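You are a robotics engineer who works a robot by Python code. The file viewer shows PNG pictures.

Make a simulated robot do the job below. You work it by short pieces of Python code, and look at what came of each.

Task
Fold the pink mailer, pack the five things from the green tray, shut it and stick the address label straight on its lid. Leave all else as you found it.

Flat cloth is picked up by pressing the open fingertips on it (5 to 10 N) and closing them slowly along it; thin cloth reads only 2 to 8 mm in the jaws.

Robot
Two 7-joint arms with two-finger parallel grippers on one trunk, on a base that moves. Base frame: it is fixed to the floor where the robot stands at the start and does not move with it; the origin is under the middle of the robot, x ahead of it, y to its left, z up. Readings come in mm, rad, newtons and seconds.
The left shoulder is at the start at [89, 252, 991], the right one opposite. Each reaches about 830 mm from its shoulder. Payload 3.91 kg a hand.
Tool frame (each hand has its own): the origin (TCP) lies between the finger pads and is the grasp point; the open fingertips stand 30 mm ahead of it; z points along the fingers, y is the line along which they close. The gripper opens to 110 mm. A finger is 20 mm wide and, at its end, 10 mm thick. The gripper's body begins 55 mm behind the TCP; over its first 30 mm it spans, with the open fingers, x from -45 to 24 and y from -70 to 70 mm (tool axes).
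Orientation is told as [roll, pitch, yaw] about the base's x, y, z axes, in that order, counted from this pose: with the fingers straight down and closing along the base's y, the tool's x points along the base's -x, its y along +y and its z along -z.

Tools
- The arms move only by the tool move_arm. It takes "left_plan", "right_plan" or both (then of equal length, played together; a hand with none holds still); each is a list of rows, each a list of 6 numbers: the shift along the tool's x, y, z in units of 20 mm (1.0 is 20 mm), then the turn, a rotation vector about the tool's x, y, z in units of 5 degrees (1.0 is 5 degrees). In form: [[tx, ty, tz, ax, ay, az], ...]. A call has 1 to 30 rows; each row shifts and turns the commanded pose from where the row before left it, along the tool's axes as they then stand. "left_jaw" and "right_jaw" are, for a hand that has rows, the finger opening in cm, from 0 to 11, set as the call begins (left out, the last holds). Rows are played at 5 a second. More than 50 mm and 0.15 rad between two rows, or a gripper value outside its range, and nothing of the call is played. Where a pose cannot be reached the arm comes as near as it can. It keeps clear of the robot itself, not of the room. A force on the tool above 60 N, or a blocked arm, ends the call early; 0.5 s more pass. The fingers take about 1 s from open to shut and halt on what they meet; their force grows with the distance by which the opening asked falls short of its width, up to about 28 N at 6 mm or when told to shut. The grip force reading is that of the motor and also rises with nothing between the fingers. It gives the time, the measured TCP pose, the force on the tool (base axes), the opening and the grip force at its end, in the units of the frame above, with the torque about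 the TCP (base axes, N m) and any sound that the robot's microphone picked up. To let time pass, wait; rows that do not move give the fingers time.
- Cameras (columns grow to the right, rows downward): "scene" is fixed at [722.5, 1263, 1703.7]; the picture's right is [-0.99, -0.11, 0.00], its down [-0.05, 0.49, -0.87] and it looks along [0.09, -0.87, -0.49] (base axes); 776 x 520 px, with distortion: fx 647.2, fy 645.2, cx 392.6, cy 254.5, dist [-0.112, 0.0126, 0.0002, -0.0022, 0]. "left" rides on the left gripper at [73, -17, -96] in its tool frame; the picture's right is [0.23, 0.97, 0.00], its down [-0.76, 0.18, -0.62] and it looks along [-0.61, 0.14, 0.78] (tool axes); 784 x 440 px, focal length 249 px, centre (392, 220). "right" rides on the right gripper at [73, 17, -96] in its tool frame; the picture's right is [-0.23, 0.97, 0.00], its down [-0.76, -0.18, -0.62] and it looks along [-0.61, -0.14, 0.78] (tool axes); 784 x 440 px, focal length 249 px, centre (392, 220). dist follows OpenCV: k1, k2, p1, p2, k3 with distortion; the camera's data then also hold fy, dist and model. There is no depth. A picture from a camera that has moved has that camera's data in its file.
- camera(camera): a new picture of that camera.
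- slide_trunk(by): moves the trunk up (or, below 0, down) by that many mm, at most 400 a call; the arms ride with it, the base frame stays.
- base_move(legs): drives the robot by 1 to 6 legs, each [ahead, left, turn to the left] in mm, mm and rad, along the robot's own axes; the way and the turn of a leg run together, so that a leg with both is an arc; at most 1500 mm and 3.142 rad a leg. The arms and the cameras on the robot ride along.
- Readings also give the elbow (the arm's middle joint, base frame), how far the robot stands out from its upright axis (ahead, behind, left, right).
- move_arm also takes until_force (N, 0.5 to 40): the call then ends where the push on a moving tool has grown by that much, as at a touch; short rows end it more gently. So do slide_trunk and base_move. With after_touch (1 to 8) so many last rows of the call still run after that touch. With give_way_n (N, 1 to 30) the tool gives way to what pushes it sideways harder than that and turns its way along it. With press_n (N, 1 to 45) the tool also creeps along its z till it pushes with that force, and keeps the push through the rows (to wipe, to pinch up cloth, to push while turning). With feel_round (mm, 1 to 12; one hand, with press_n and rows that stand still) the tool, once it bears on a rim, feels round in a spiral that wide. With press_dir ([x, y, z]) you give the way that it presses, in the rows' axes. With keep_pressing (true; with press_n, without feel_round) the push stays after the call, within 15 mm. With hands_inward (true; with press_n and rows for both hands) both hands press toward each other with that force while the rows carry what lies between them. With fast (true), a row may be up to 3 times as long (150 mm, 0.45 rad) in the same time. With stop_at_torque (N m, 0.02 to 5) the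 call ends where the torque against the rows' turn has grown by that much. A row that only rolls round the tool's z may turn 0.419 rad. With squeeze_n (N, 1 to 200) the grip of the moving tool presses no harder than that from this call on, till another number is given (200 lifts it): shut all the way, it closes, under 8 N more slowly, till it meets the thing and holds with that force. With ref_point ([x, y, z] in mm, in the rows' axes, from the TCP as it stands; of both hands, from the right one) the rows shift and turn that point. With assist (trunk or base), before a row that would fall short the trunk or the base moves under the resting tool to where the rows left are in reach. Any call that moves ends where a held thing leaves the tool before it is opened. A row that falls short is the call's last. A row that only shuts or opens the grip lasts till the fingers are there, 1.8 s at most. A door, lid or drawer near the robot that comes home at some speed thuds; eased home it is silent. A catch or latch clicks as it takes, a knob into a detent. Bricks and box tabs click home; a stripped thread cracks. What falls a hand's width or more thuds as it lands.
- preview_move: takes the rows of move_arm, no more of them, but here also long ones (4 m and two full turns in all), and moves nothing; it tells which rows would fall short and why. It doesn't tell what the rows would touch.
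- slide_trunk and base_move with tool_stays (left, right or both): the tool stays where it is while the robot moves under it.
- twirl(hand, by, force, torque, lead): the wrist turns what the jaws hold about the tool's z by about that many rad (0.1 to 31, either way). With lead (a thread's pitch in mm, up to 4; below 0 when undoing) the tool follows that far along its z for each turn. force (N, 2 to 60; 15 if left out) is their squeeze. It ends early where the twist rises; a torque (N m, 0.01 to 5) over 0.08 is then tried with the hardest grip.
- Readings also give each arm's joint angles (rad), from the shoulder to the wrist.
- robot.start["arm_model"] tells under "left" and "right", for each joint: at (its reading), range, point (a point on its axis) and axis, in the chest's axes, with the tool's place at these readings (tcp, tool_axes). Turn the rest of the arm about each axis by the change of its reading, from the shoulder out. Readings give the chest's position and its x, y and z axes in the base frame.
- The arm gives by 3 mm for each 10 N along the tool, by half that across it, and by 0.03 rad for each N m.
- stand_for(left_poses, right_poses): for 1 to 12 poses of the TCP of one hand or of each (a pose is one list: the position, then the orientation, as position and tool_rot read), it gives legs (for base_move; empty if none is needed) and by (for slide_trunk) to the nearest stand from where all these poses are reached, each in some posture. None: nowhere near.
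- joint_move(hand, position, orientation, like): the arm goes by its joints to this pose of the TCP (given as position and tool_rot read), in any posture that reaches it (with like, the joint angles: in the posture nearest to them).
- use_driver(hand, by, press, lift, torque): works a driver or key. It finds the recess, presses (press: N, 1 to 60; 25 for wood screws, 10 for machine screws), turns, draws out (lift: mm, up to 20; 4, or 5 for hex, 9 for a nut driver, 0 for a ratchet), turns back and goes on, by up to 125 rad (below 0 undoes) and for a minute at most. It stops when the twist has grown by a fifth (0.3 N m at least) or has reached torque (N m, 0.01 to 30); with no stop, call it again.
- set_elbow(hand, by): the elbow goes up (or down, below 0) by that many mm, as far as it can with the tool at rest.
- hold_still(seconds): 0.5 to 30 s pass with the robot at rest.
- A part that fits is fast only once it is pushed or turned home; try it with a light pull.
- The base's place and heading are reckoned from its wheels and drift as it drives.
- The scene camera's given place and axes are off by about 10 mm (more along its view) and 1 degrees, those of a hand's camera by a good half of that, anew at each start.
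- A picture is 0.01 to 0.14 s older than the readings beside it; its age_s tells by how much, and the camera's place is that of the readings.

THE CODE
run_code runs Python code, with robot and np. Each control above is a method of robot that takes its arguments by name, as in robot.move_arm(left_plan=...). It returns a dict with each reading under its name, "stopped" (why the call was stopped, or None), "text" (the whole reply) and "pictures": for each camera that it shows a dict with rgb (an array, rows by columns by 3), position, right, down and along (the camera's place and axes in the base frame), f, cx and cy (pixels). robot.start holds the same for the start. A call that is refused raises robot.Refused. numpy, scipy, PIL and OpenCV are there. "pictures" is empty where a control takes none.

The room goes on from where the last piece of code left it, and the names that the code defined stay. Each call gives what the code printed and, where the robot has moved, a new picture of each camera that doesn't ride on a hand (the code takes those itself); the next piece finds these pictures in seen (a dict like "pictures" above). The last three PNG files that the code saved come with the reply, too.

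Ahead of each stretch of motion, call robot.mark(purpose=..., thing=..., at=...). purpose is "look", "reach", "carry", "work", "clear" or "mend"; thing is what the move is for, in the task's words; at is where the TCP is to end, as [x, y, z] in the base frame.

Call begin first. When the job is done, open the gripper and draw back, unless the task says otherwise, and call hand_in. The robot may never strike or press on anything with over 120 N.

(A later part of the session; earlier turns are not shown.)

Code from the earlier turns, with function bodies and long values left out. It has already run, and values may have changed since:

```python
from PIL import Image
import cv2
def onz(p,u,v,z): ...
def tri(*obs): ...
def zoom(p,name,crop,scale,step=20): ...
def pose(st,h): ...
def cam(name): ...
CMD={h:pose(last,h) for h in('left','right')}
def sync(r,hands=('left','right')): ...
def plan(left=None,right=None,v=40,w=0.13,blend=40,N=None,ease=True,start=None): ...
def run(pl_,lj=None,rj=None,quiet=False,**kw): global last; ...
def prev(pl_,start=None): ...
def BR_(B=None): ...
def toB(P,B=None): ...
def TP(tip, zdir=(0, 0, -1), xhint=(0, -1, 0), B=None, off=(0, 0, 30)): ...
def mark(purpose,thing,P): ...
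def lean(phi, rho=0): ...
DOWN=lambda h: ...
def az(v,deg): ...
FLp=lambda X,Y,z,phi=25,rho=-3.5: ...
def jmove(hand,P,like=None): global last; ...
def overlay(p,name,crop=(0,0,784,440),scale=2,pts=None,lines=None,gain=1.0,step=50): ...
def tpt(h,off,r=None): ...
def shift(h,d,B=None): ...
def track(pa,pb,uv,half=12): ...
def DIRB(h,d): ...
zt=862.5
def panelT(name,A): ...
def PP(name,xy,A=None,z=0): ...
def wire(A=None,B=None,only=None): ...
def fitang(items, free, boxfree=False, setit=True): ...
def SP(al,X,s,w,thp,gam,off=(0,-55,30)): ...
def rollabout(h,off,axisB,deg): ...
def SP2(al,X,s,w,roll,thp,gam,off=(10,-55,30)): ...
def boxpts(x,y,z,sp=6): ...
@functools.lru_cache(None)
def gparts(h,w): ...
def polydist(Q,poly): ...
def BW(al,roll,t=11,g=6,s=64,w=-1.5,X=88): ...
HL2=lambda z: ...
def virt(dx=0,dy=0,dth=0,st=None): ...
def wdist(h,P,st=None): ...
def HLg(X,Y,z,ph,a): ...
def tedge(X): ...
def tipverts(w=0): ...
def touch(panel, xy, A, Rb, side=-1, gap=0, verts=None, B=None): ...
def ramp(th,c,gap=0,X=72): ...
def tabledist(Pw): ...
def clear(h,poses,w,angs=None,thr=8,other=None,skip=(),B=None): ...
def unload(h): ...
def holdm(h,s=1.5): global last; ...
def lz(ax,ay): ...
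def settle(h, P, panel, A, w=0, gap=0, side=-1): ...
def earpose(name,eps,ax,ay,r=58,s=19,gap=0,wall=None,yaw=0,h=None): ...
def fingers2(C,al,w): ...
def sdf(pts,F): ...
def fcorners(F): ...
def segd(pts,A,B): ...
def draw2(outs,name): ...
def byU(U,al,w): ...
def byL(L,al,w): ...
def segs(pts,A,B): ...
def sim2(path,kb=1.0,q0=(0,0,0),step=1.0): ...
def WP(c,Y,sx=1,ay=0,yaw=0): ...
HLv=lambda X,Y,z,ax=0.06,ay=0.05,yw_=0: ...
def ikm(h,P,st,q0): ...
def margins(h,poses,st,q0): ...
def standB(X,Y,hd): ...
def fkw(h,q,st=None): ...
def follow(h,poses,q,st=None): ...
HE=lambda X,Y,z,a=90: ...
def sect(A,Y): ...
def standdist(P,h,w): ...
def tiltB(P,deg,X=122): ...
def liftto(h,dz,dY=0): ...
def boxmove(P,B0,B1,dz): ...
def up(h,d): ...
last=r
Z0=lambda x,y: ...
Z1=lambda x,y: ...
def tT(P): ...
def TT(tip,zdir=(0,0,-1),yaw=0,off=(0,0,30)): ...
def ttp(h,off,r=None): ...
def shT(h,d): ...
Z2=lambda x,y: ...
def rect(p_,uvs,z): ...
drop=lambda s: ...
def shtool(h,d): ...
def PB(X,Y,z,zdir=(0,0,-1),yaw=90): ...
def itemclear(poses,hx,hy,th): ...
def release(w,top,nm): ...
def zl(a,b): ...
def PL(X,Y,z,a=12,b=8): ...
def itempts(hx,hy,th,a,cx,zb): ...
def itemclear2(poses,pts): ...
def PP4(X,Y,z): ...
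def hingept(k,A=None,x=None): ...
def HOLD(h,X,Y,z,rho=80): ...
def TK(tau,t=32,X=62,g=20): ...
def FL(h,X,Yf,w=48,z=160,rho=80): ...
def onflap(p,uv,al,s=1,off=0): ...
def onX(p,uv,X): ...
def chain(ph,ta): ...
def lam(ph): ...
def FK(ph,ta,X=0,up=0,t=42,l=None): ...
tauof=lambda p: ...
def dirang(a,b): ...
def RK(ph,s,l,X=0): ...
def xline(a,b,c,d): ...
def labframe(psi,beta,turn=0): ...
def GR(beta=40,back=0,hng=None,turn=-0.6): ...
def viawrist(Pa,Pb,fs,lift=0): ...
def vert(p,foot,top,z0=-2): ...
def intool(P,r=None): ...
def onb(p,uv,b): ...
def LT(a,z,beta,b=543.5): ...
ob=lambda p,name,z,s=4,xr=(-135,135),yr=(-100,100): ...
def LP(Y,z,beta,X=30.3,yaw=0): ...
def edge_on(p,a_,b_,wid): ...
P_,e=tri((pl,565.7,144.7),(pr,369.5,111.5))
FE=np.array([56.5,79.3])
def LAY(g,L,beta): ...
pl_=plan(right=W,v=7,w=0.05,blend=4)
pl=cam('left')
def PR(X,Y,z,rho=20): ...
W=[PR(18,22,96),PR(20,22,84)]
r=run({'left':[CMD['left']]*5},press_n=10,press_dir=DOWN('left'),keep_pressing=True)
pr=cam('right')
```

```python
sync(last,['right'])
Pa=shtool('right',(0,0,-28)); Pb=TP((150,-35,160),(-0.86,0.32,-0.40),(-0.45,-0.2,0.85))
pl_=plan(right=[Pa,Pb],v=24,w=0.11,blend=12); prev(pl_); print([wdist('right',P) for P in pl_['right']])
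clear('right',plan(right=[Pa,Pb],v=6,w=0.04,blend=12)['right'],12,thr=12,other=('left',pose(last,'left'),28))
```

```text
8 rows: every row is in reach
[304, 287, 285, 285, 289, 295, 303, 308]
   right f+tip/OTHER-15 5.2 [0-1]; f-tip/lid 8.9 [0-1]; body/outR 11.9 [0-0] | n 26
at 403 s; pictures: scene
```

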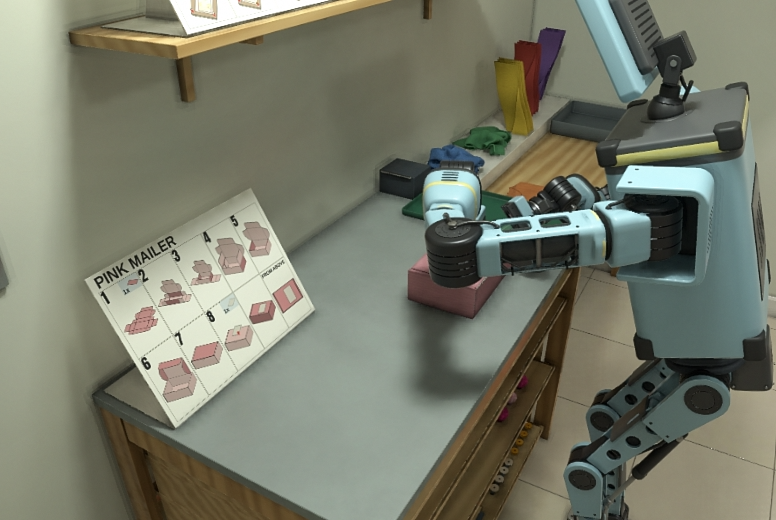

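```python
mark('clear','address label',Pb)
r=run({'right':[CMD['right']]*2},rj=12,quiet=True)
r=run(pl_)
pr=cam('right'); pl=cam('left')
Image.fromarray(pr['rgb']).resize((1568,880),Image.BICUBIC).save('r.png')
ob(pl,'o1.png',77.5,5)
```

```text
t 406.8 stopped: None
  left tip(box) [29.3 22.  80.7] err [0.1 0.  0. ] 0.002 F(box) [-0.3 -0.1  9.5] T [-0.18  0.02 -0.03] w 27.8 0.1
  right tip(box) [149.5 -34.  161.9] err [-0.5  1.   1.9] 0.003 F(box) [-0.3  0.7  0.9] T [-0.   -0.02  0.  ] w 12.2 0.0
  > right joints allow a turn about the tool's z of: [4.014, -2.618]
  > stops so far: 1
at 407 s; pictures: scene, r.png, o1.png
```

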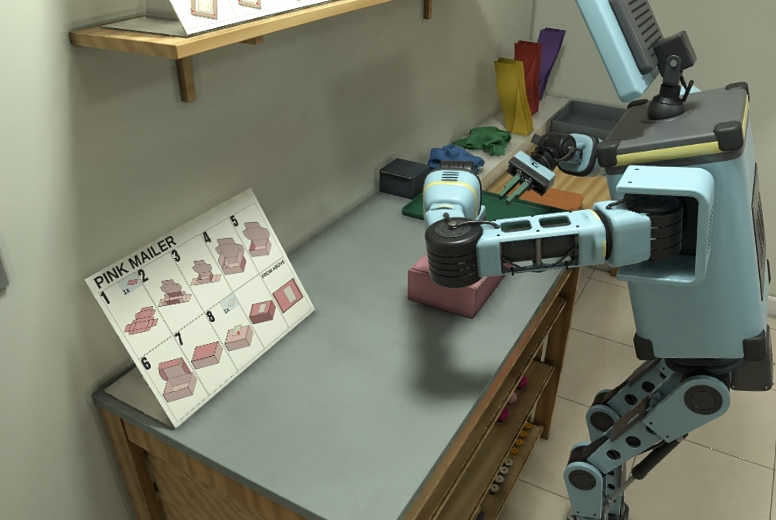

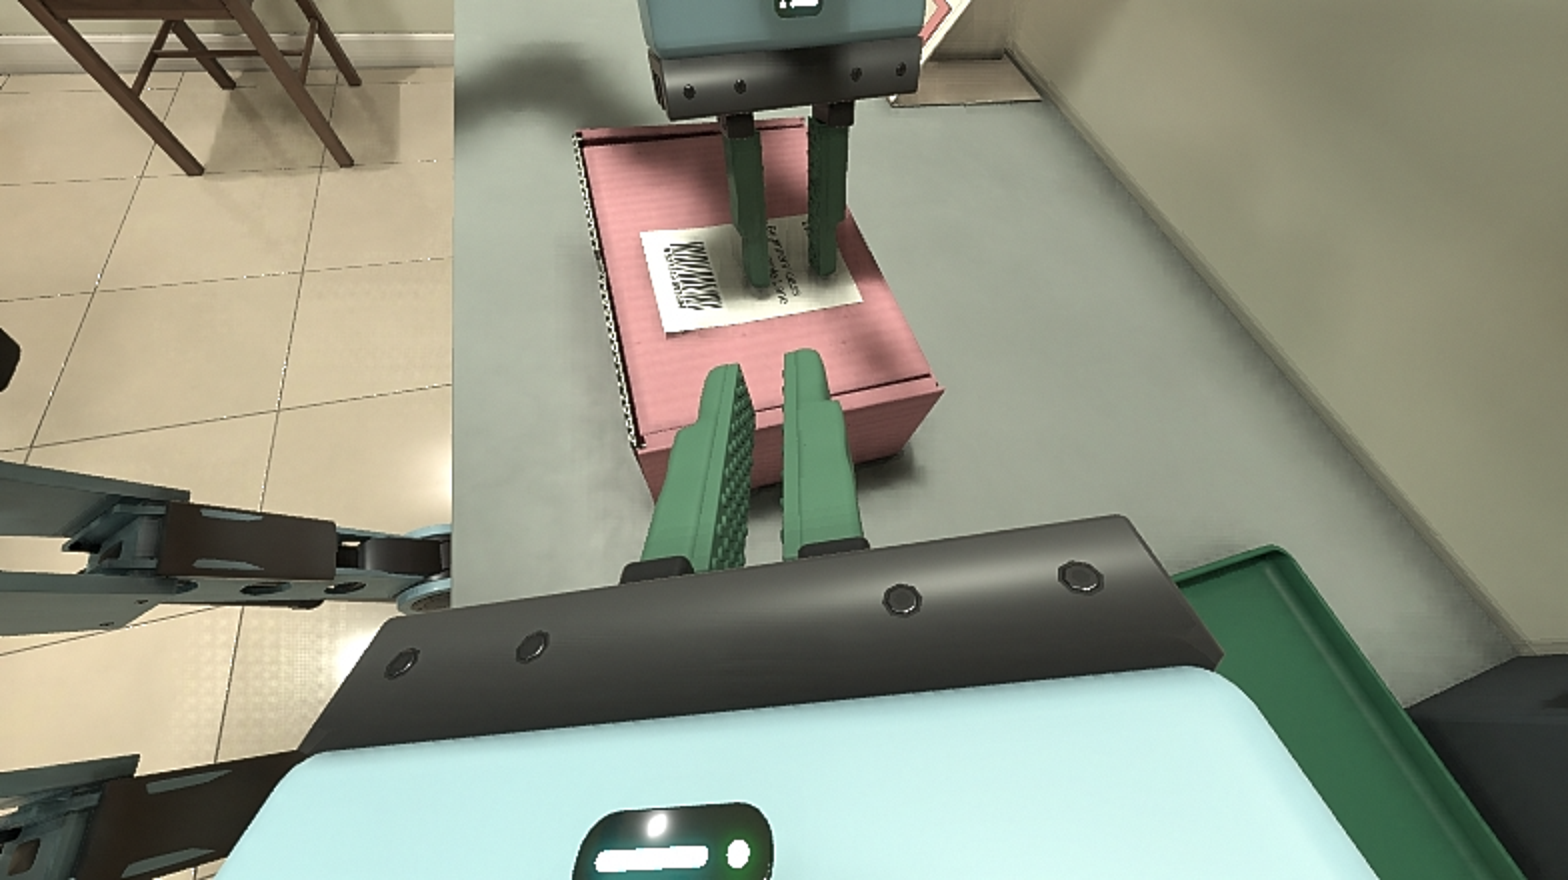

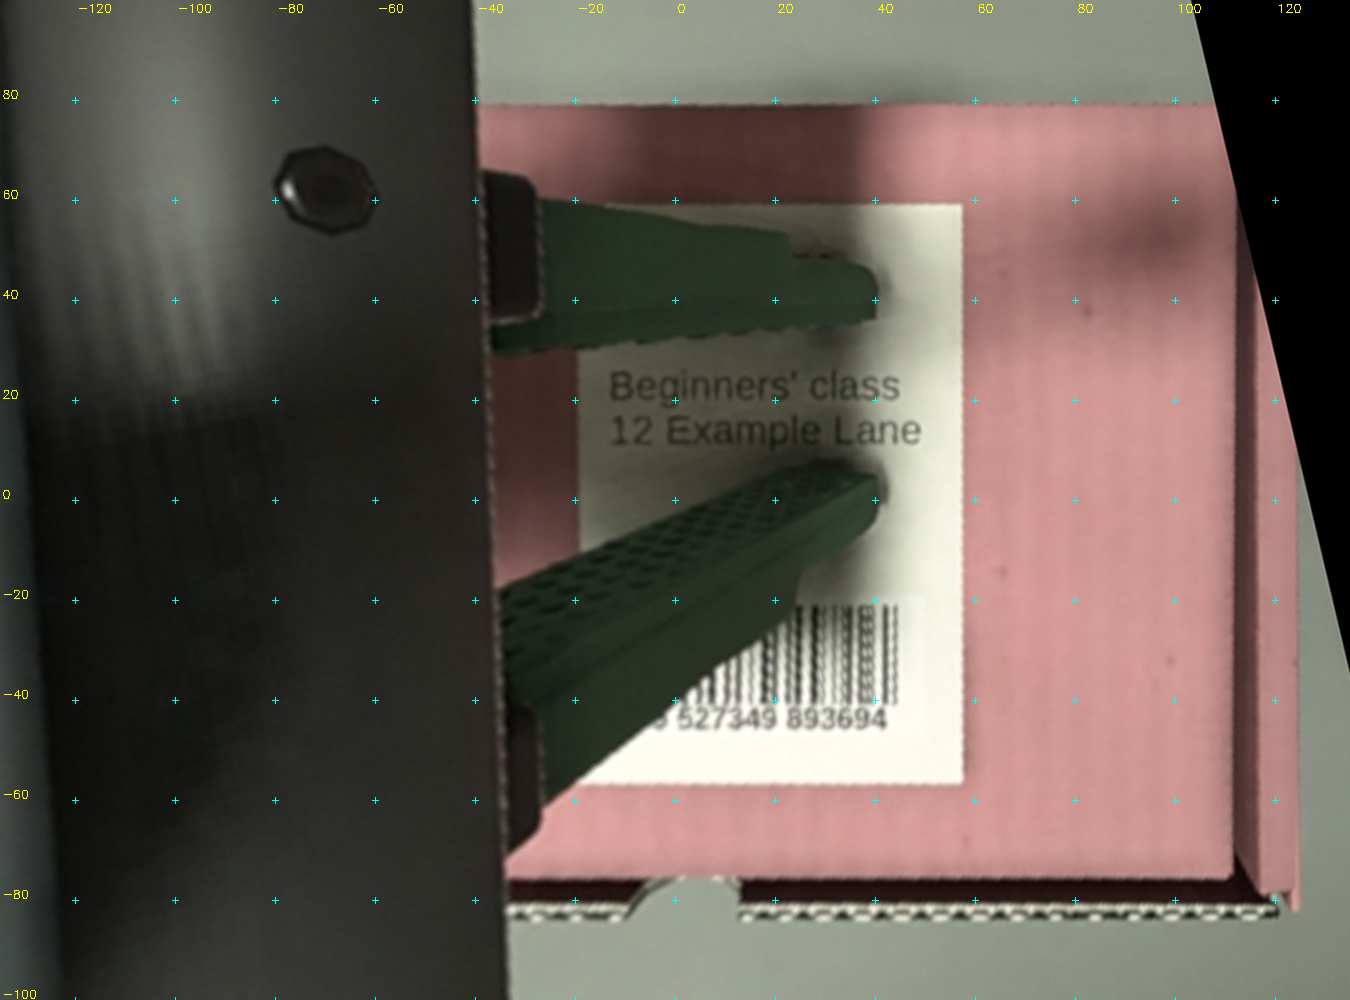

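```python
sync(last,['left'])
p0=tpt('left',(-10,0,30))
def PR2(X,Y,z,ph,rho=20): return TP((X,Y,z),lean(ph,rho),(1,0,0),off=(-10,0,30))
zb=BR_().T@CMD['left'][1][:,2]; print(np.degrees(np.arctan2(zb[1],-zb[2])),p0)
Pk=PR2(*p0,0.3); mark('work','address label (press it on)',Pk)
r=run({'left':[Pk]*5},press_n=12,press_dir=DOWN('left'))
Pn=PR2(20,-20,75,4.5); mark('work','address label (press it on)',Pn)
r=run(plan(left=[shift('left',(0,-2,13)),PR2(20,-20,88,4.5),PR2(20,-20,83,4.5)],v=12,blend=5),quiet=True)
print(tpt('left',(-10,0,30))); sync(r,['left'])
r=run(plan(left=[PR2(20,-20,68,4.5)],v=4,ease=False),until_force=3,quiet=True); print(r['stopped'],tpt('left',(-10,0,30)))
r=run({'left':[CMD['left']]*5},press_n=12,press_dir=DOWN('left'))
pr=cam('right'); zoom(pr,'r.png',(270,40,490,240),6)
```

```text
3.2526214610633106 [19.8922 22.1661 77.2491]
t 408.0 stopped: None
  left tip(box) [30.  21.6 80.3] err [0. 0. 0.] 0.0 F(box) [-1.2 -2.  12.4] T [ 0.11  0.05 -0.01] w 27.4 0.1
  right tip(box) [149.3 -34.4 161.6] err [-0.7  0.6  1.6] 0.002 F(box) [ 0.2 -0.5 -0.1] T [0.02 0.03 0.01] w 12.2 0.0
  > left_mean force: [-0.87, 2.08, 11.88]
  > right_mean force: [-0.05, 0.3, -0.15]
  > left joints allow a turn about the tool's z of: [2.618, -3.316]
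  > stops so far: 1
[ 19.5684 -19.6602  78.1497]
stopped in row 2 (left hand): the force on the tool changed by as much as was asked; the commanded pose now lies on the row's line, as far along as the tool got [ 18.9896 -19.7486  76.564 ]
t 411.9 stopped: None
  left tip(box) [ 29.7 -20.2  79.6] err [0. 0. 0.] 0.0 F(box) [ 0.5  0.9 12.5] T [-0.12 -0.07 -0.02] w 27.4 0.0
  right tip(box) [150.  -33.6 161.1] err [-0.   1.4  1.1] 0.001 F(box) [-0.4  0.2 -0.5] T [ 0.01 -0.01 -0.01] w 12.2 0.1
  > left_mean force: [0.49, 0.26, 10.64]
  > right_mean force: [-0.02, -0.22, -0.02]
  > left joints allow a turn about the tool's z of: [2.793, -3.491]
  > stops so far: 1
at 412 s; pictures: scene, r.png
```

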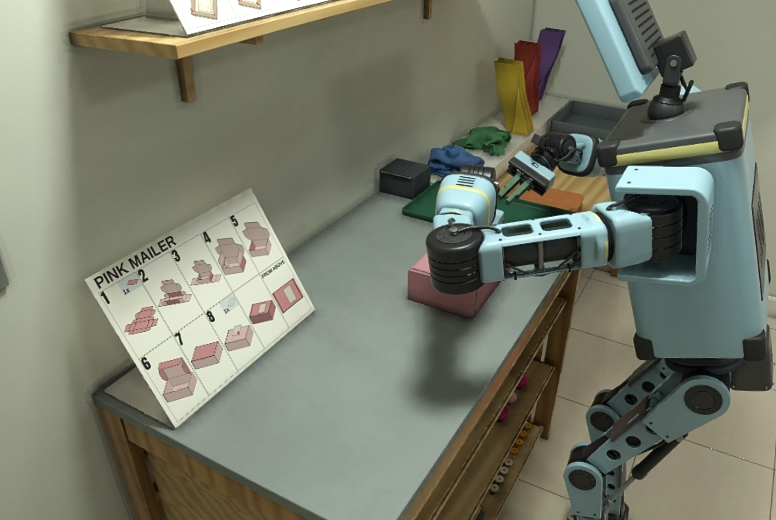

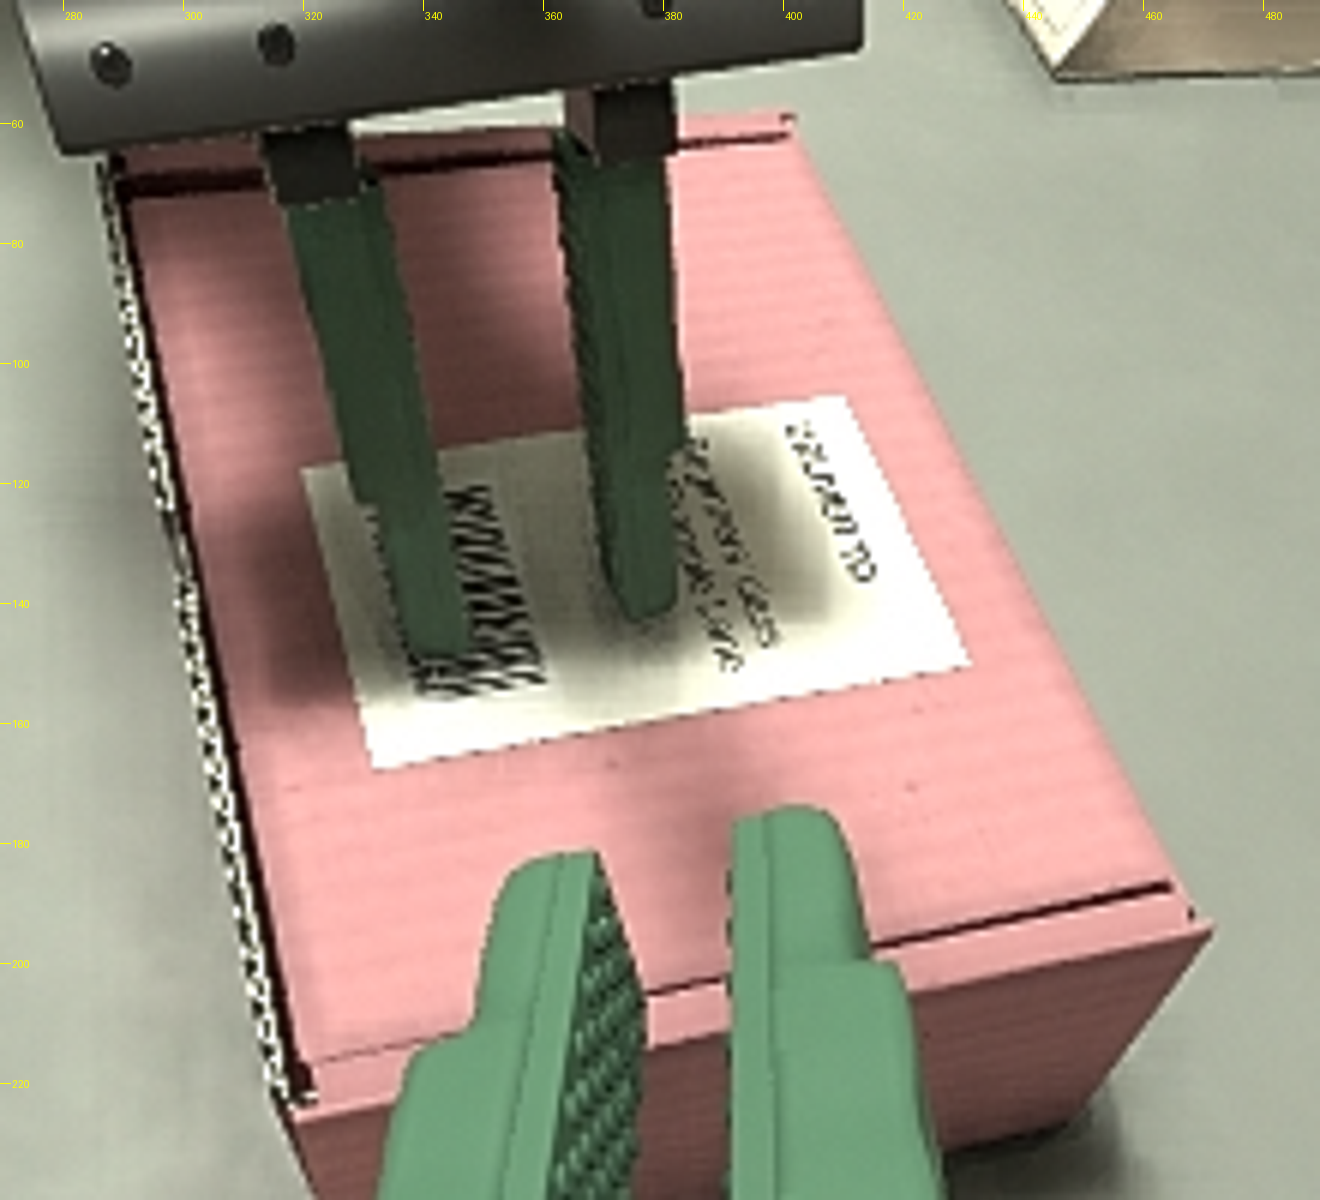

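```python
sync(last)
Pe=TP((-150,-10,200),lean(0,40),(1,0,0)); Pe2=shift('right',(45,15,35))
pl_=plan(left=[shift('left',(-4,0,35)),Pe],right=[Pe2],v=32,blend=20); rr=prev(pl_)
mark('clear','pink mailer',Pe)
r=run(pl_,lj=70,rj=70)
pr=cam('right'); pl=cam('left'); sc=cam('scene')
zoom(pr,'r.png',(270,30,490,230),6)
ob(pl,'o1.png',77.5,5)
zoom(sc,'s.png',(360,130,600,340),5)
```

```text
9 rows: every row is in reach
t 414.7 stopped: None
  left tip(box) [-150.5   -8.   195.6] err [-0.3  2.3 -4.2] 0.013 F(box) [-0.6  0.5 -0.1] T [0.01 0.04 0.  ] w 70.0 0.0
  right tip(box) [194.1 -19.  197.1] err [-0.9 -0.4  1. ] 0.0 F(box) [ 0.1  0.1 -0.5] T [ 0.01  0.01 -0.02] w 70.3 0.0
  > left joints allow a turn about the tool's z of: [2.094, -4.014]
  > right joints allow a turn about the tool's z of: [3.665, -2.269]
  > stops so far: 1
at 415 s; pictures: scene, r.png, o1.png, s.png
```

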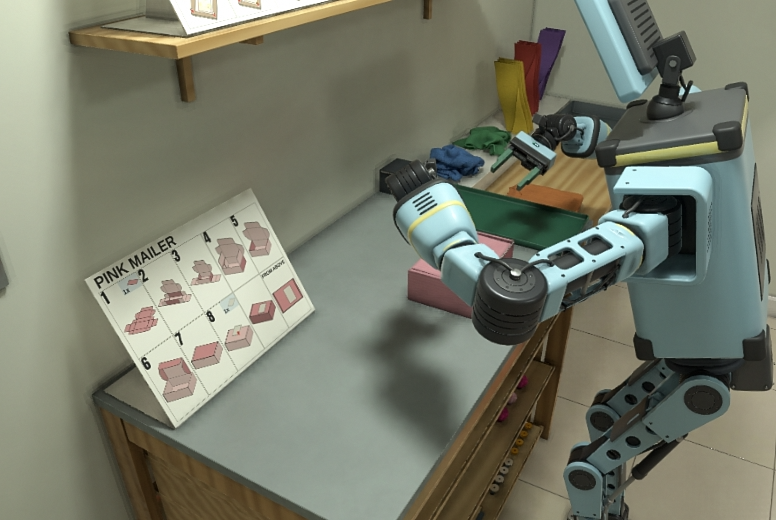

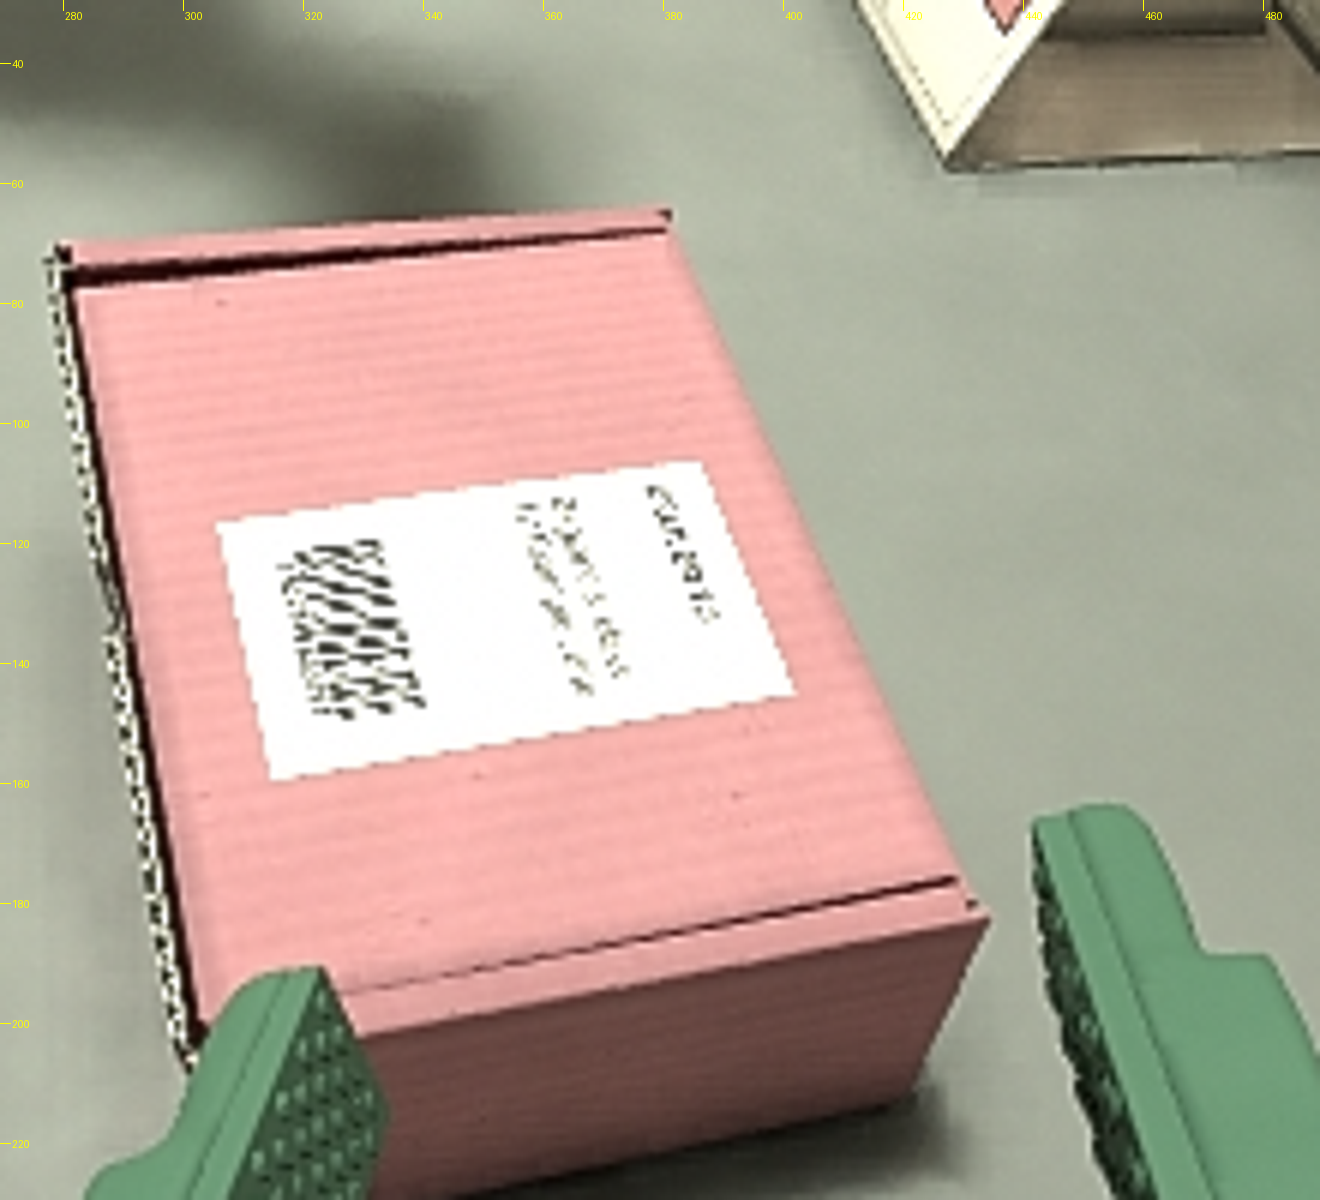

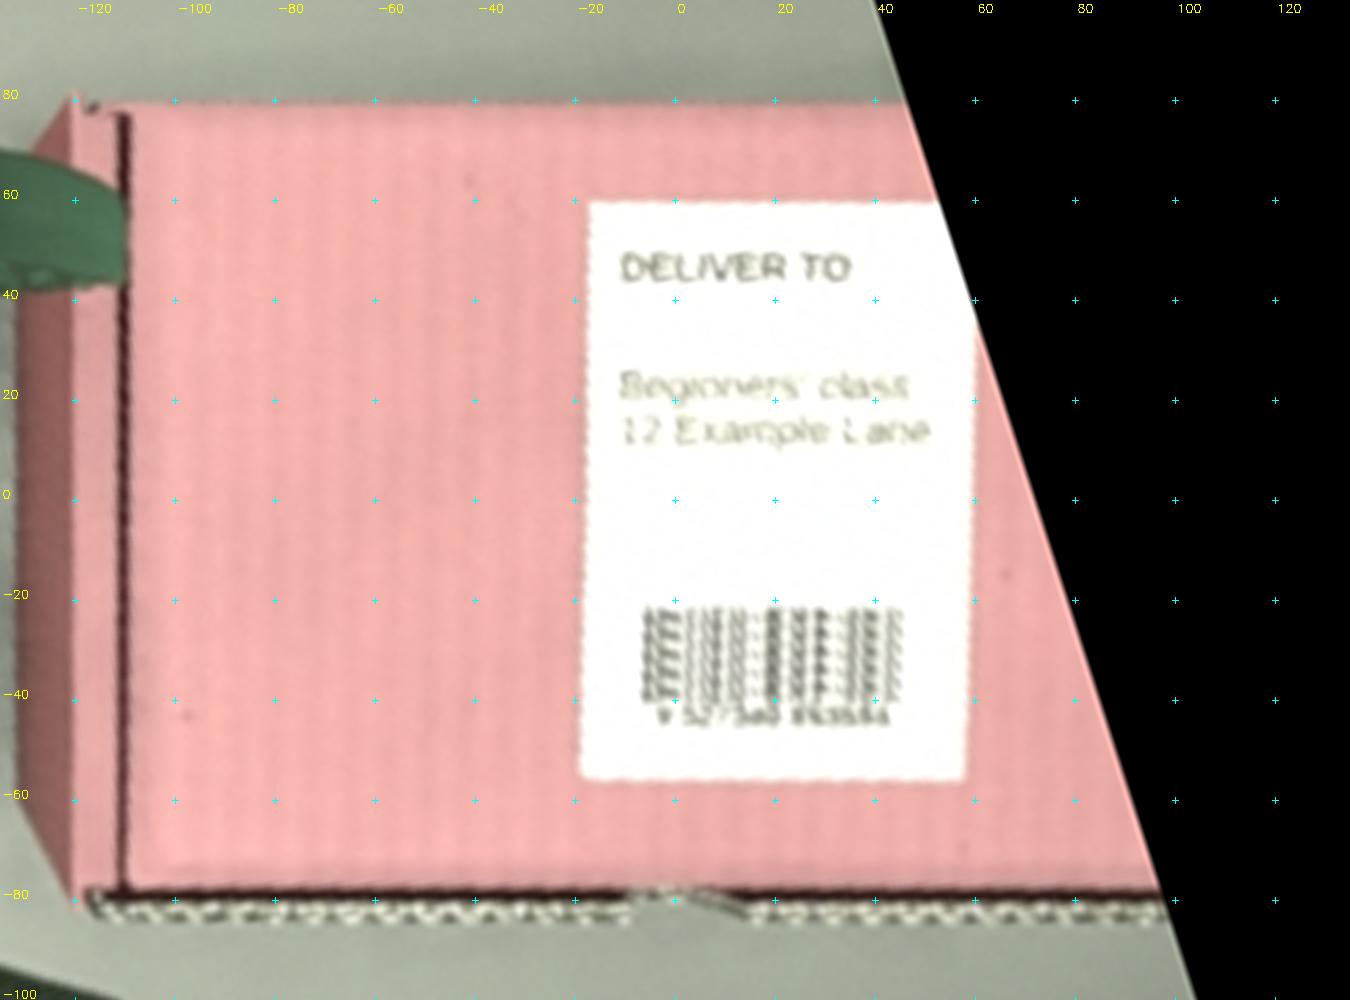

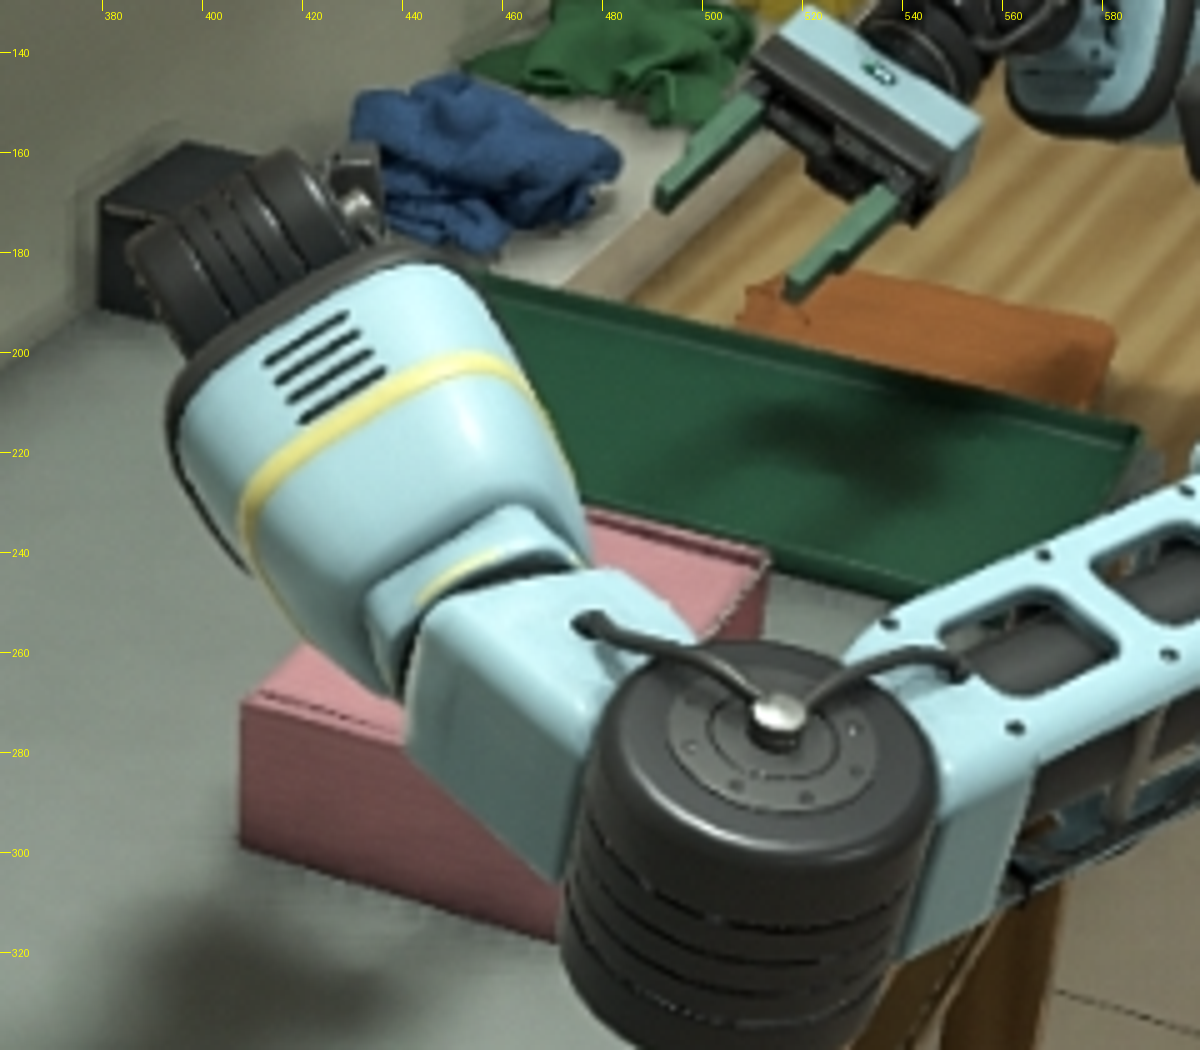

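```python
r=robot.hold_still(seconds=3); print([l for l in r['text'].split('\n') if 'heard' in l])
pr2=cam('right'); d=np.abs(np.asarray(pr2['rgb'],float)-np.asarray(pr['rgb'],float))[50:220,270:440].mean(2); print('change',d.mean().round(2),(d>40).sum())
sc=cam('scene'); s0=robot.start['pictures']['scene']
Image.fromarray(np.vstack([np.asarray(s0['rgb']),np.asarray(sc['rgb'])]).astype(np.uint8)).resize((1164,1560),Image.BICUBIC).save('s.png')
lidz=lambda Y:80.5-(81.5-Y)*0.052
Q=[]
for uv in [(305.3,116.2),(314.6,159.3),(401.8,144.8),(386,106.2)]:
    z=77
    for _ in range(4): q=toB(onz(pr,*uv,zt+z)); z=lidz(q[1])
    Q.append(q)
Q=np.array(Q); print(Q.round(1)); e=(Q[3]-Q[0]+Q[2]-Q[1])/2; print('centre',Q.mean(0).round(1),'skew',np.degrees(np.arctan2(-e[0],e[1])).round(2))
A,B=toB(onz(pr,381.5,64,zt+80)),toB(onz(pr,434.5,182.5,zt+80)); print('back edge',np.degrees(np.arctan2(B[1]-A[1],B[0]-A[0])).round(2))
```

```text
[]
change 4.34 119
[[-26.  -56.3  73.3]
 [ 51.9 -55.8  73.4]
 [ 53.6  59.2  79.3]
 [-22.5  59.   79.3]]
centre [14.2  1.5 76.3] skew -1.29
back edge 0.27
at 418 s; pictures: scene, s.png
```

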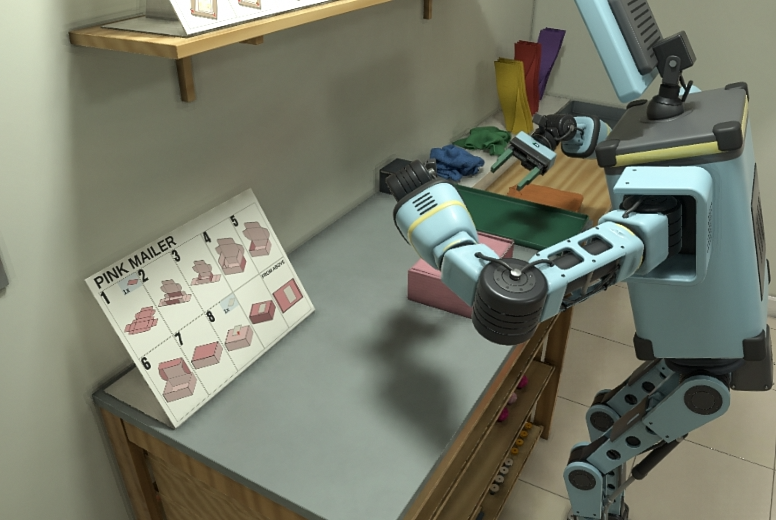

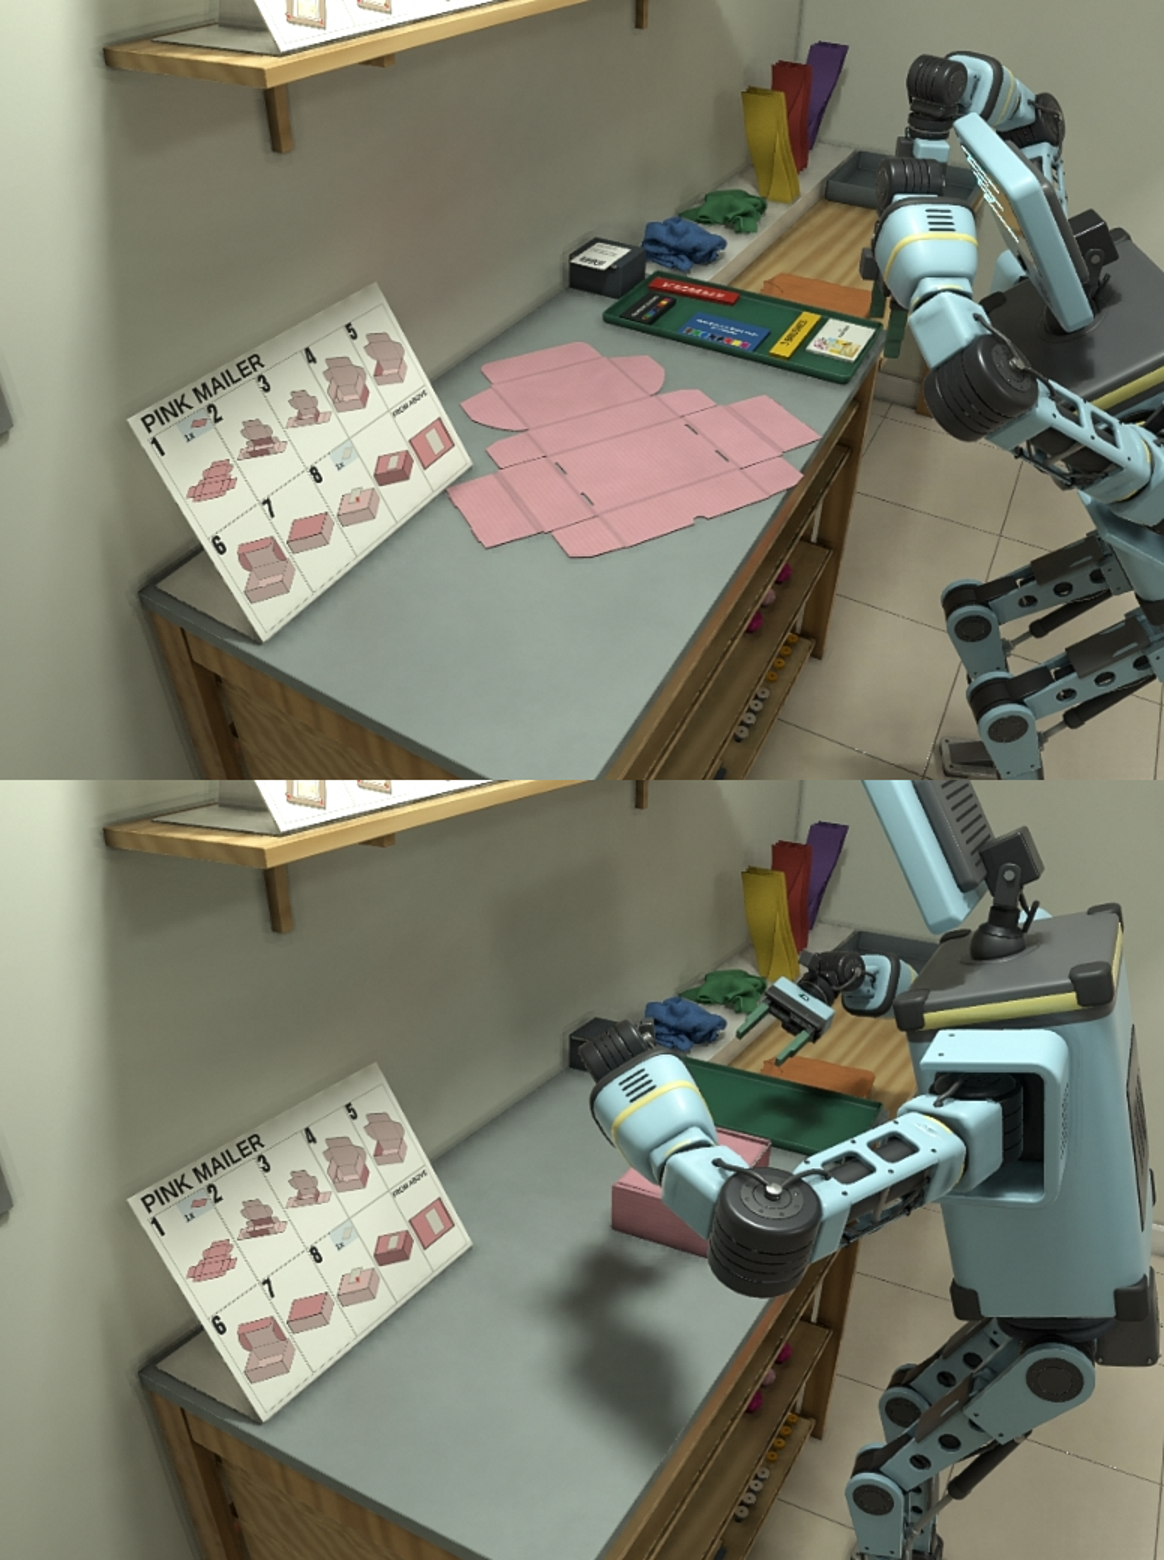

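```python
g=lambda p:cv2.cvtColor(np.asarray(p['rgb']).astype(np.uint8),cv2.COLOR_RGB2GRAY).astype(np.float32)
def shf(a,b,box):
    x0,y0,x1,y1=box; M=np.eye(2,3,dtype=np.float32)
    _,M=cv2.findTransformECC(a[y0:y1,x0:x1],b[y0:y1,x0:x1],M,cv2.MOTION_TRANSLATION); return M[:,2].round(2)
a,b=g(pr),g(pr2)
for nm,box in [('label front',(298,108,345,166)),('label back',(365,98,410,152)),('sheet corner',(405,25,460,66)),('wall corner',(405,165,440,215))]: print(nm,shf(a,b,box))
zoom(pr2,'r.png',(270,50,450,220),7)
```

```text
label front [-0.11 -0.04]
label back [ 0.08 -0.  ]
sheet corner [ 0.04 -0.01]
wall corner [ 0.01 -0.03]
at 418 s; pictures: r.png
```

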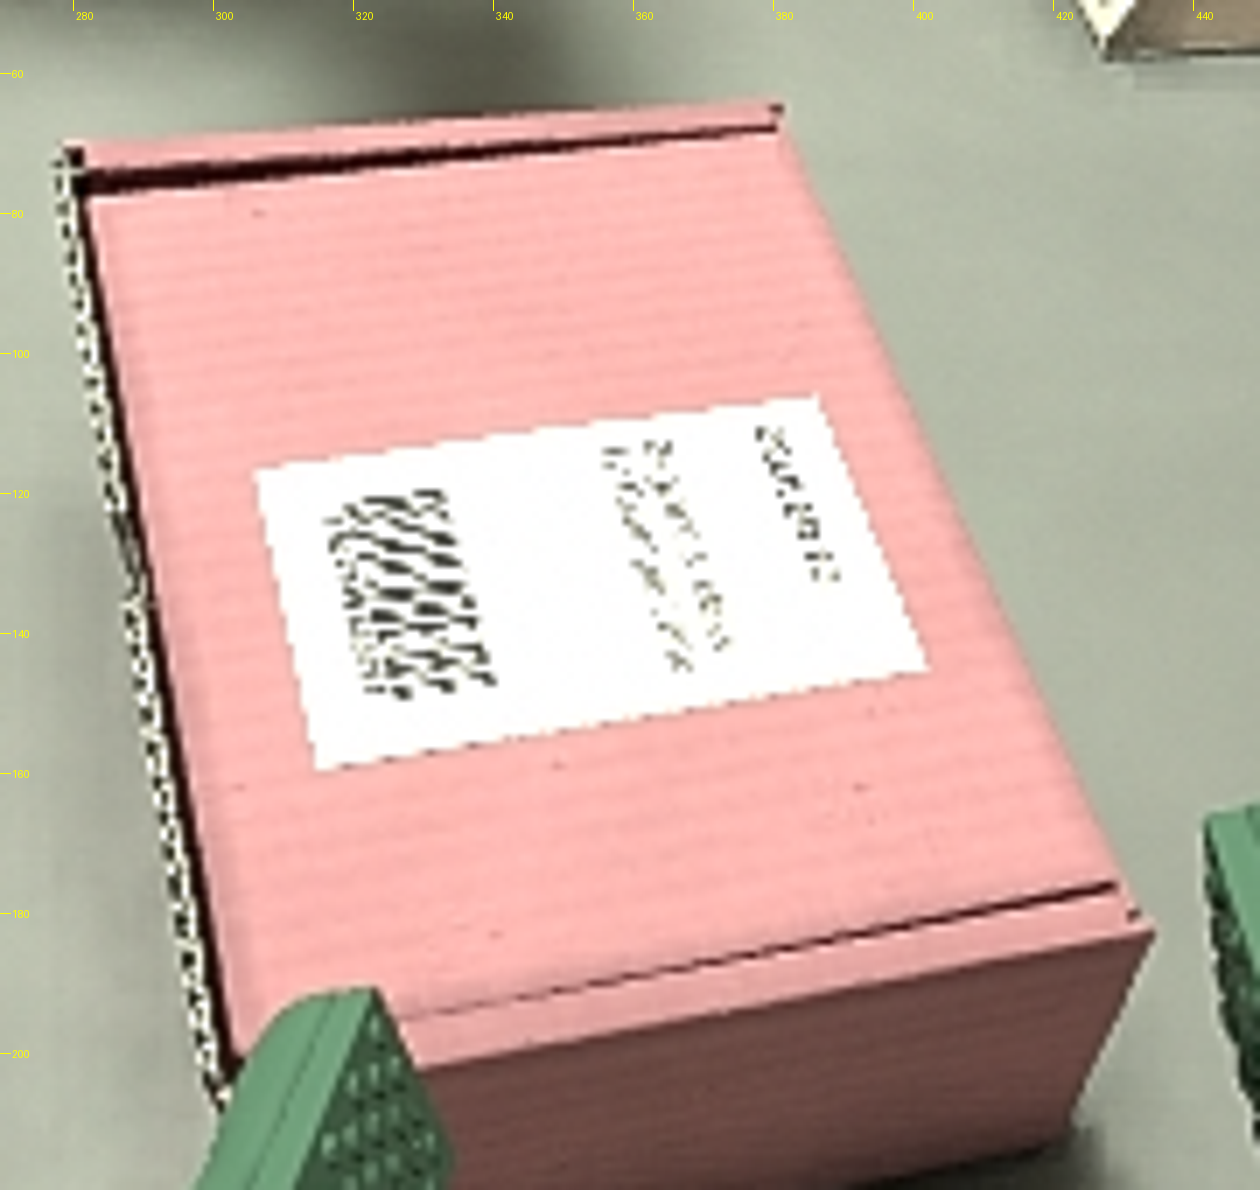

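Request:
hand_in()

```text
Handed in.
```

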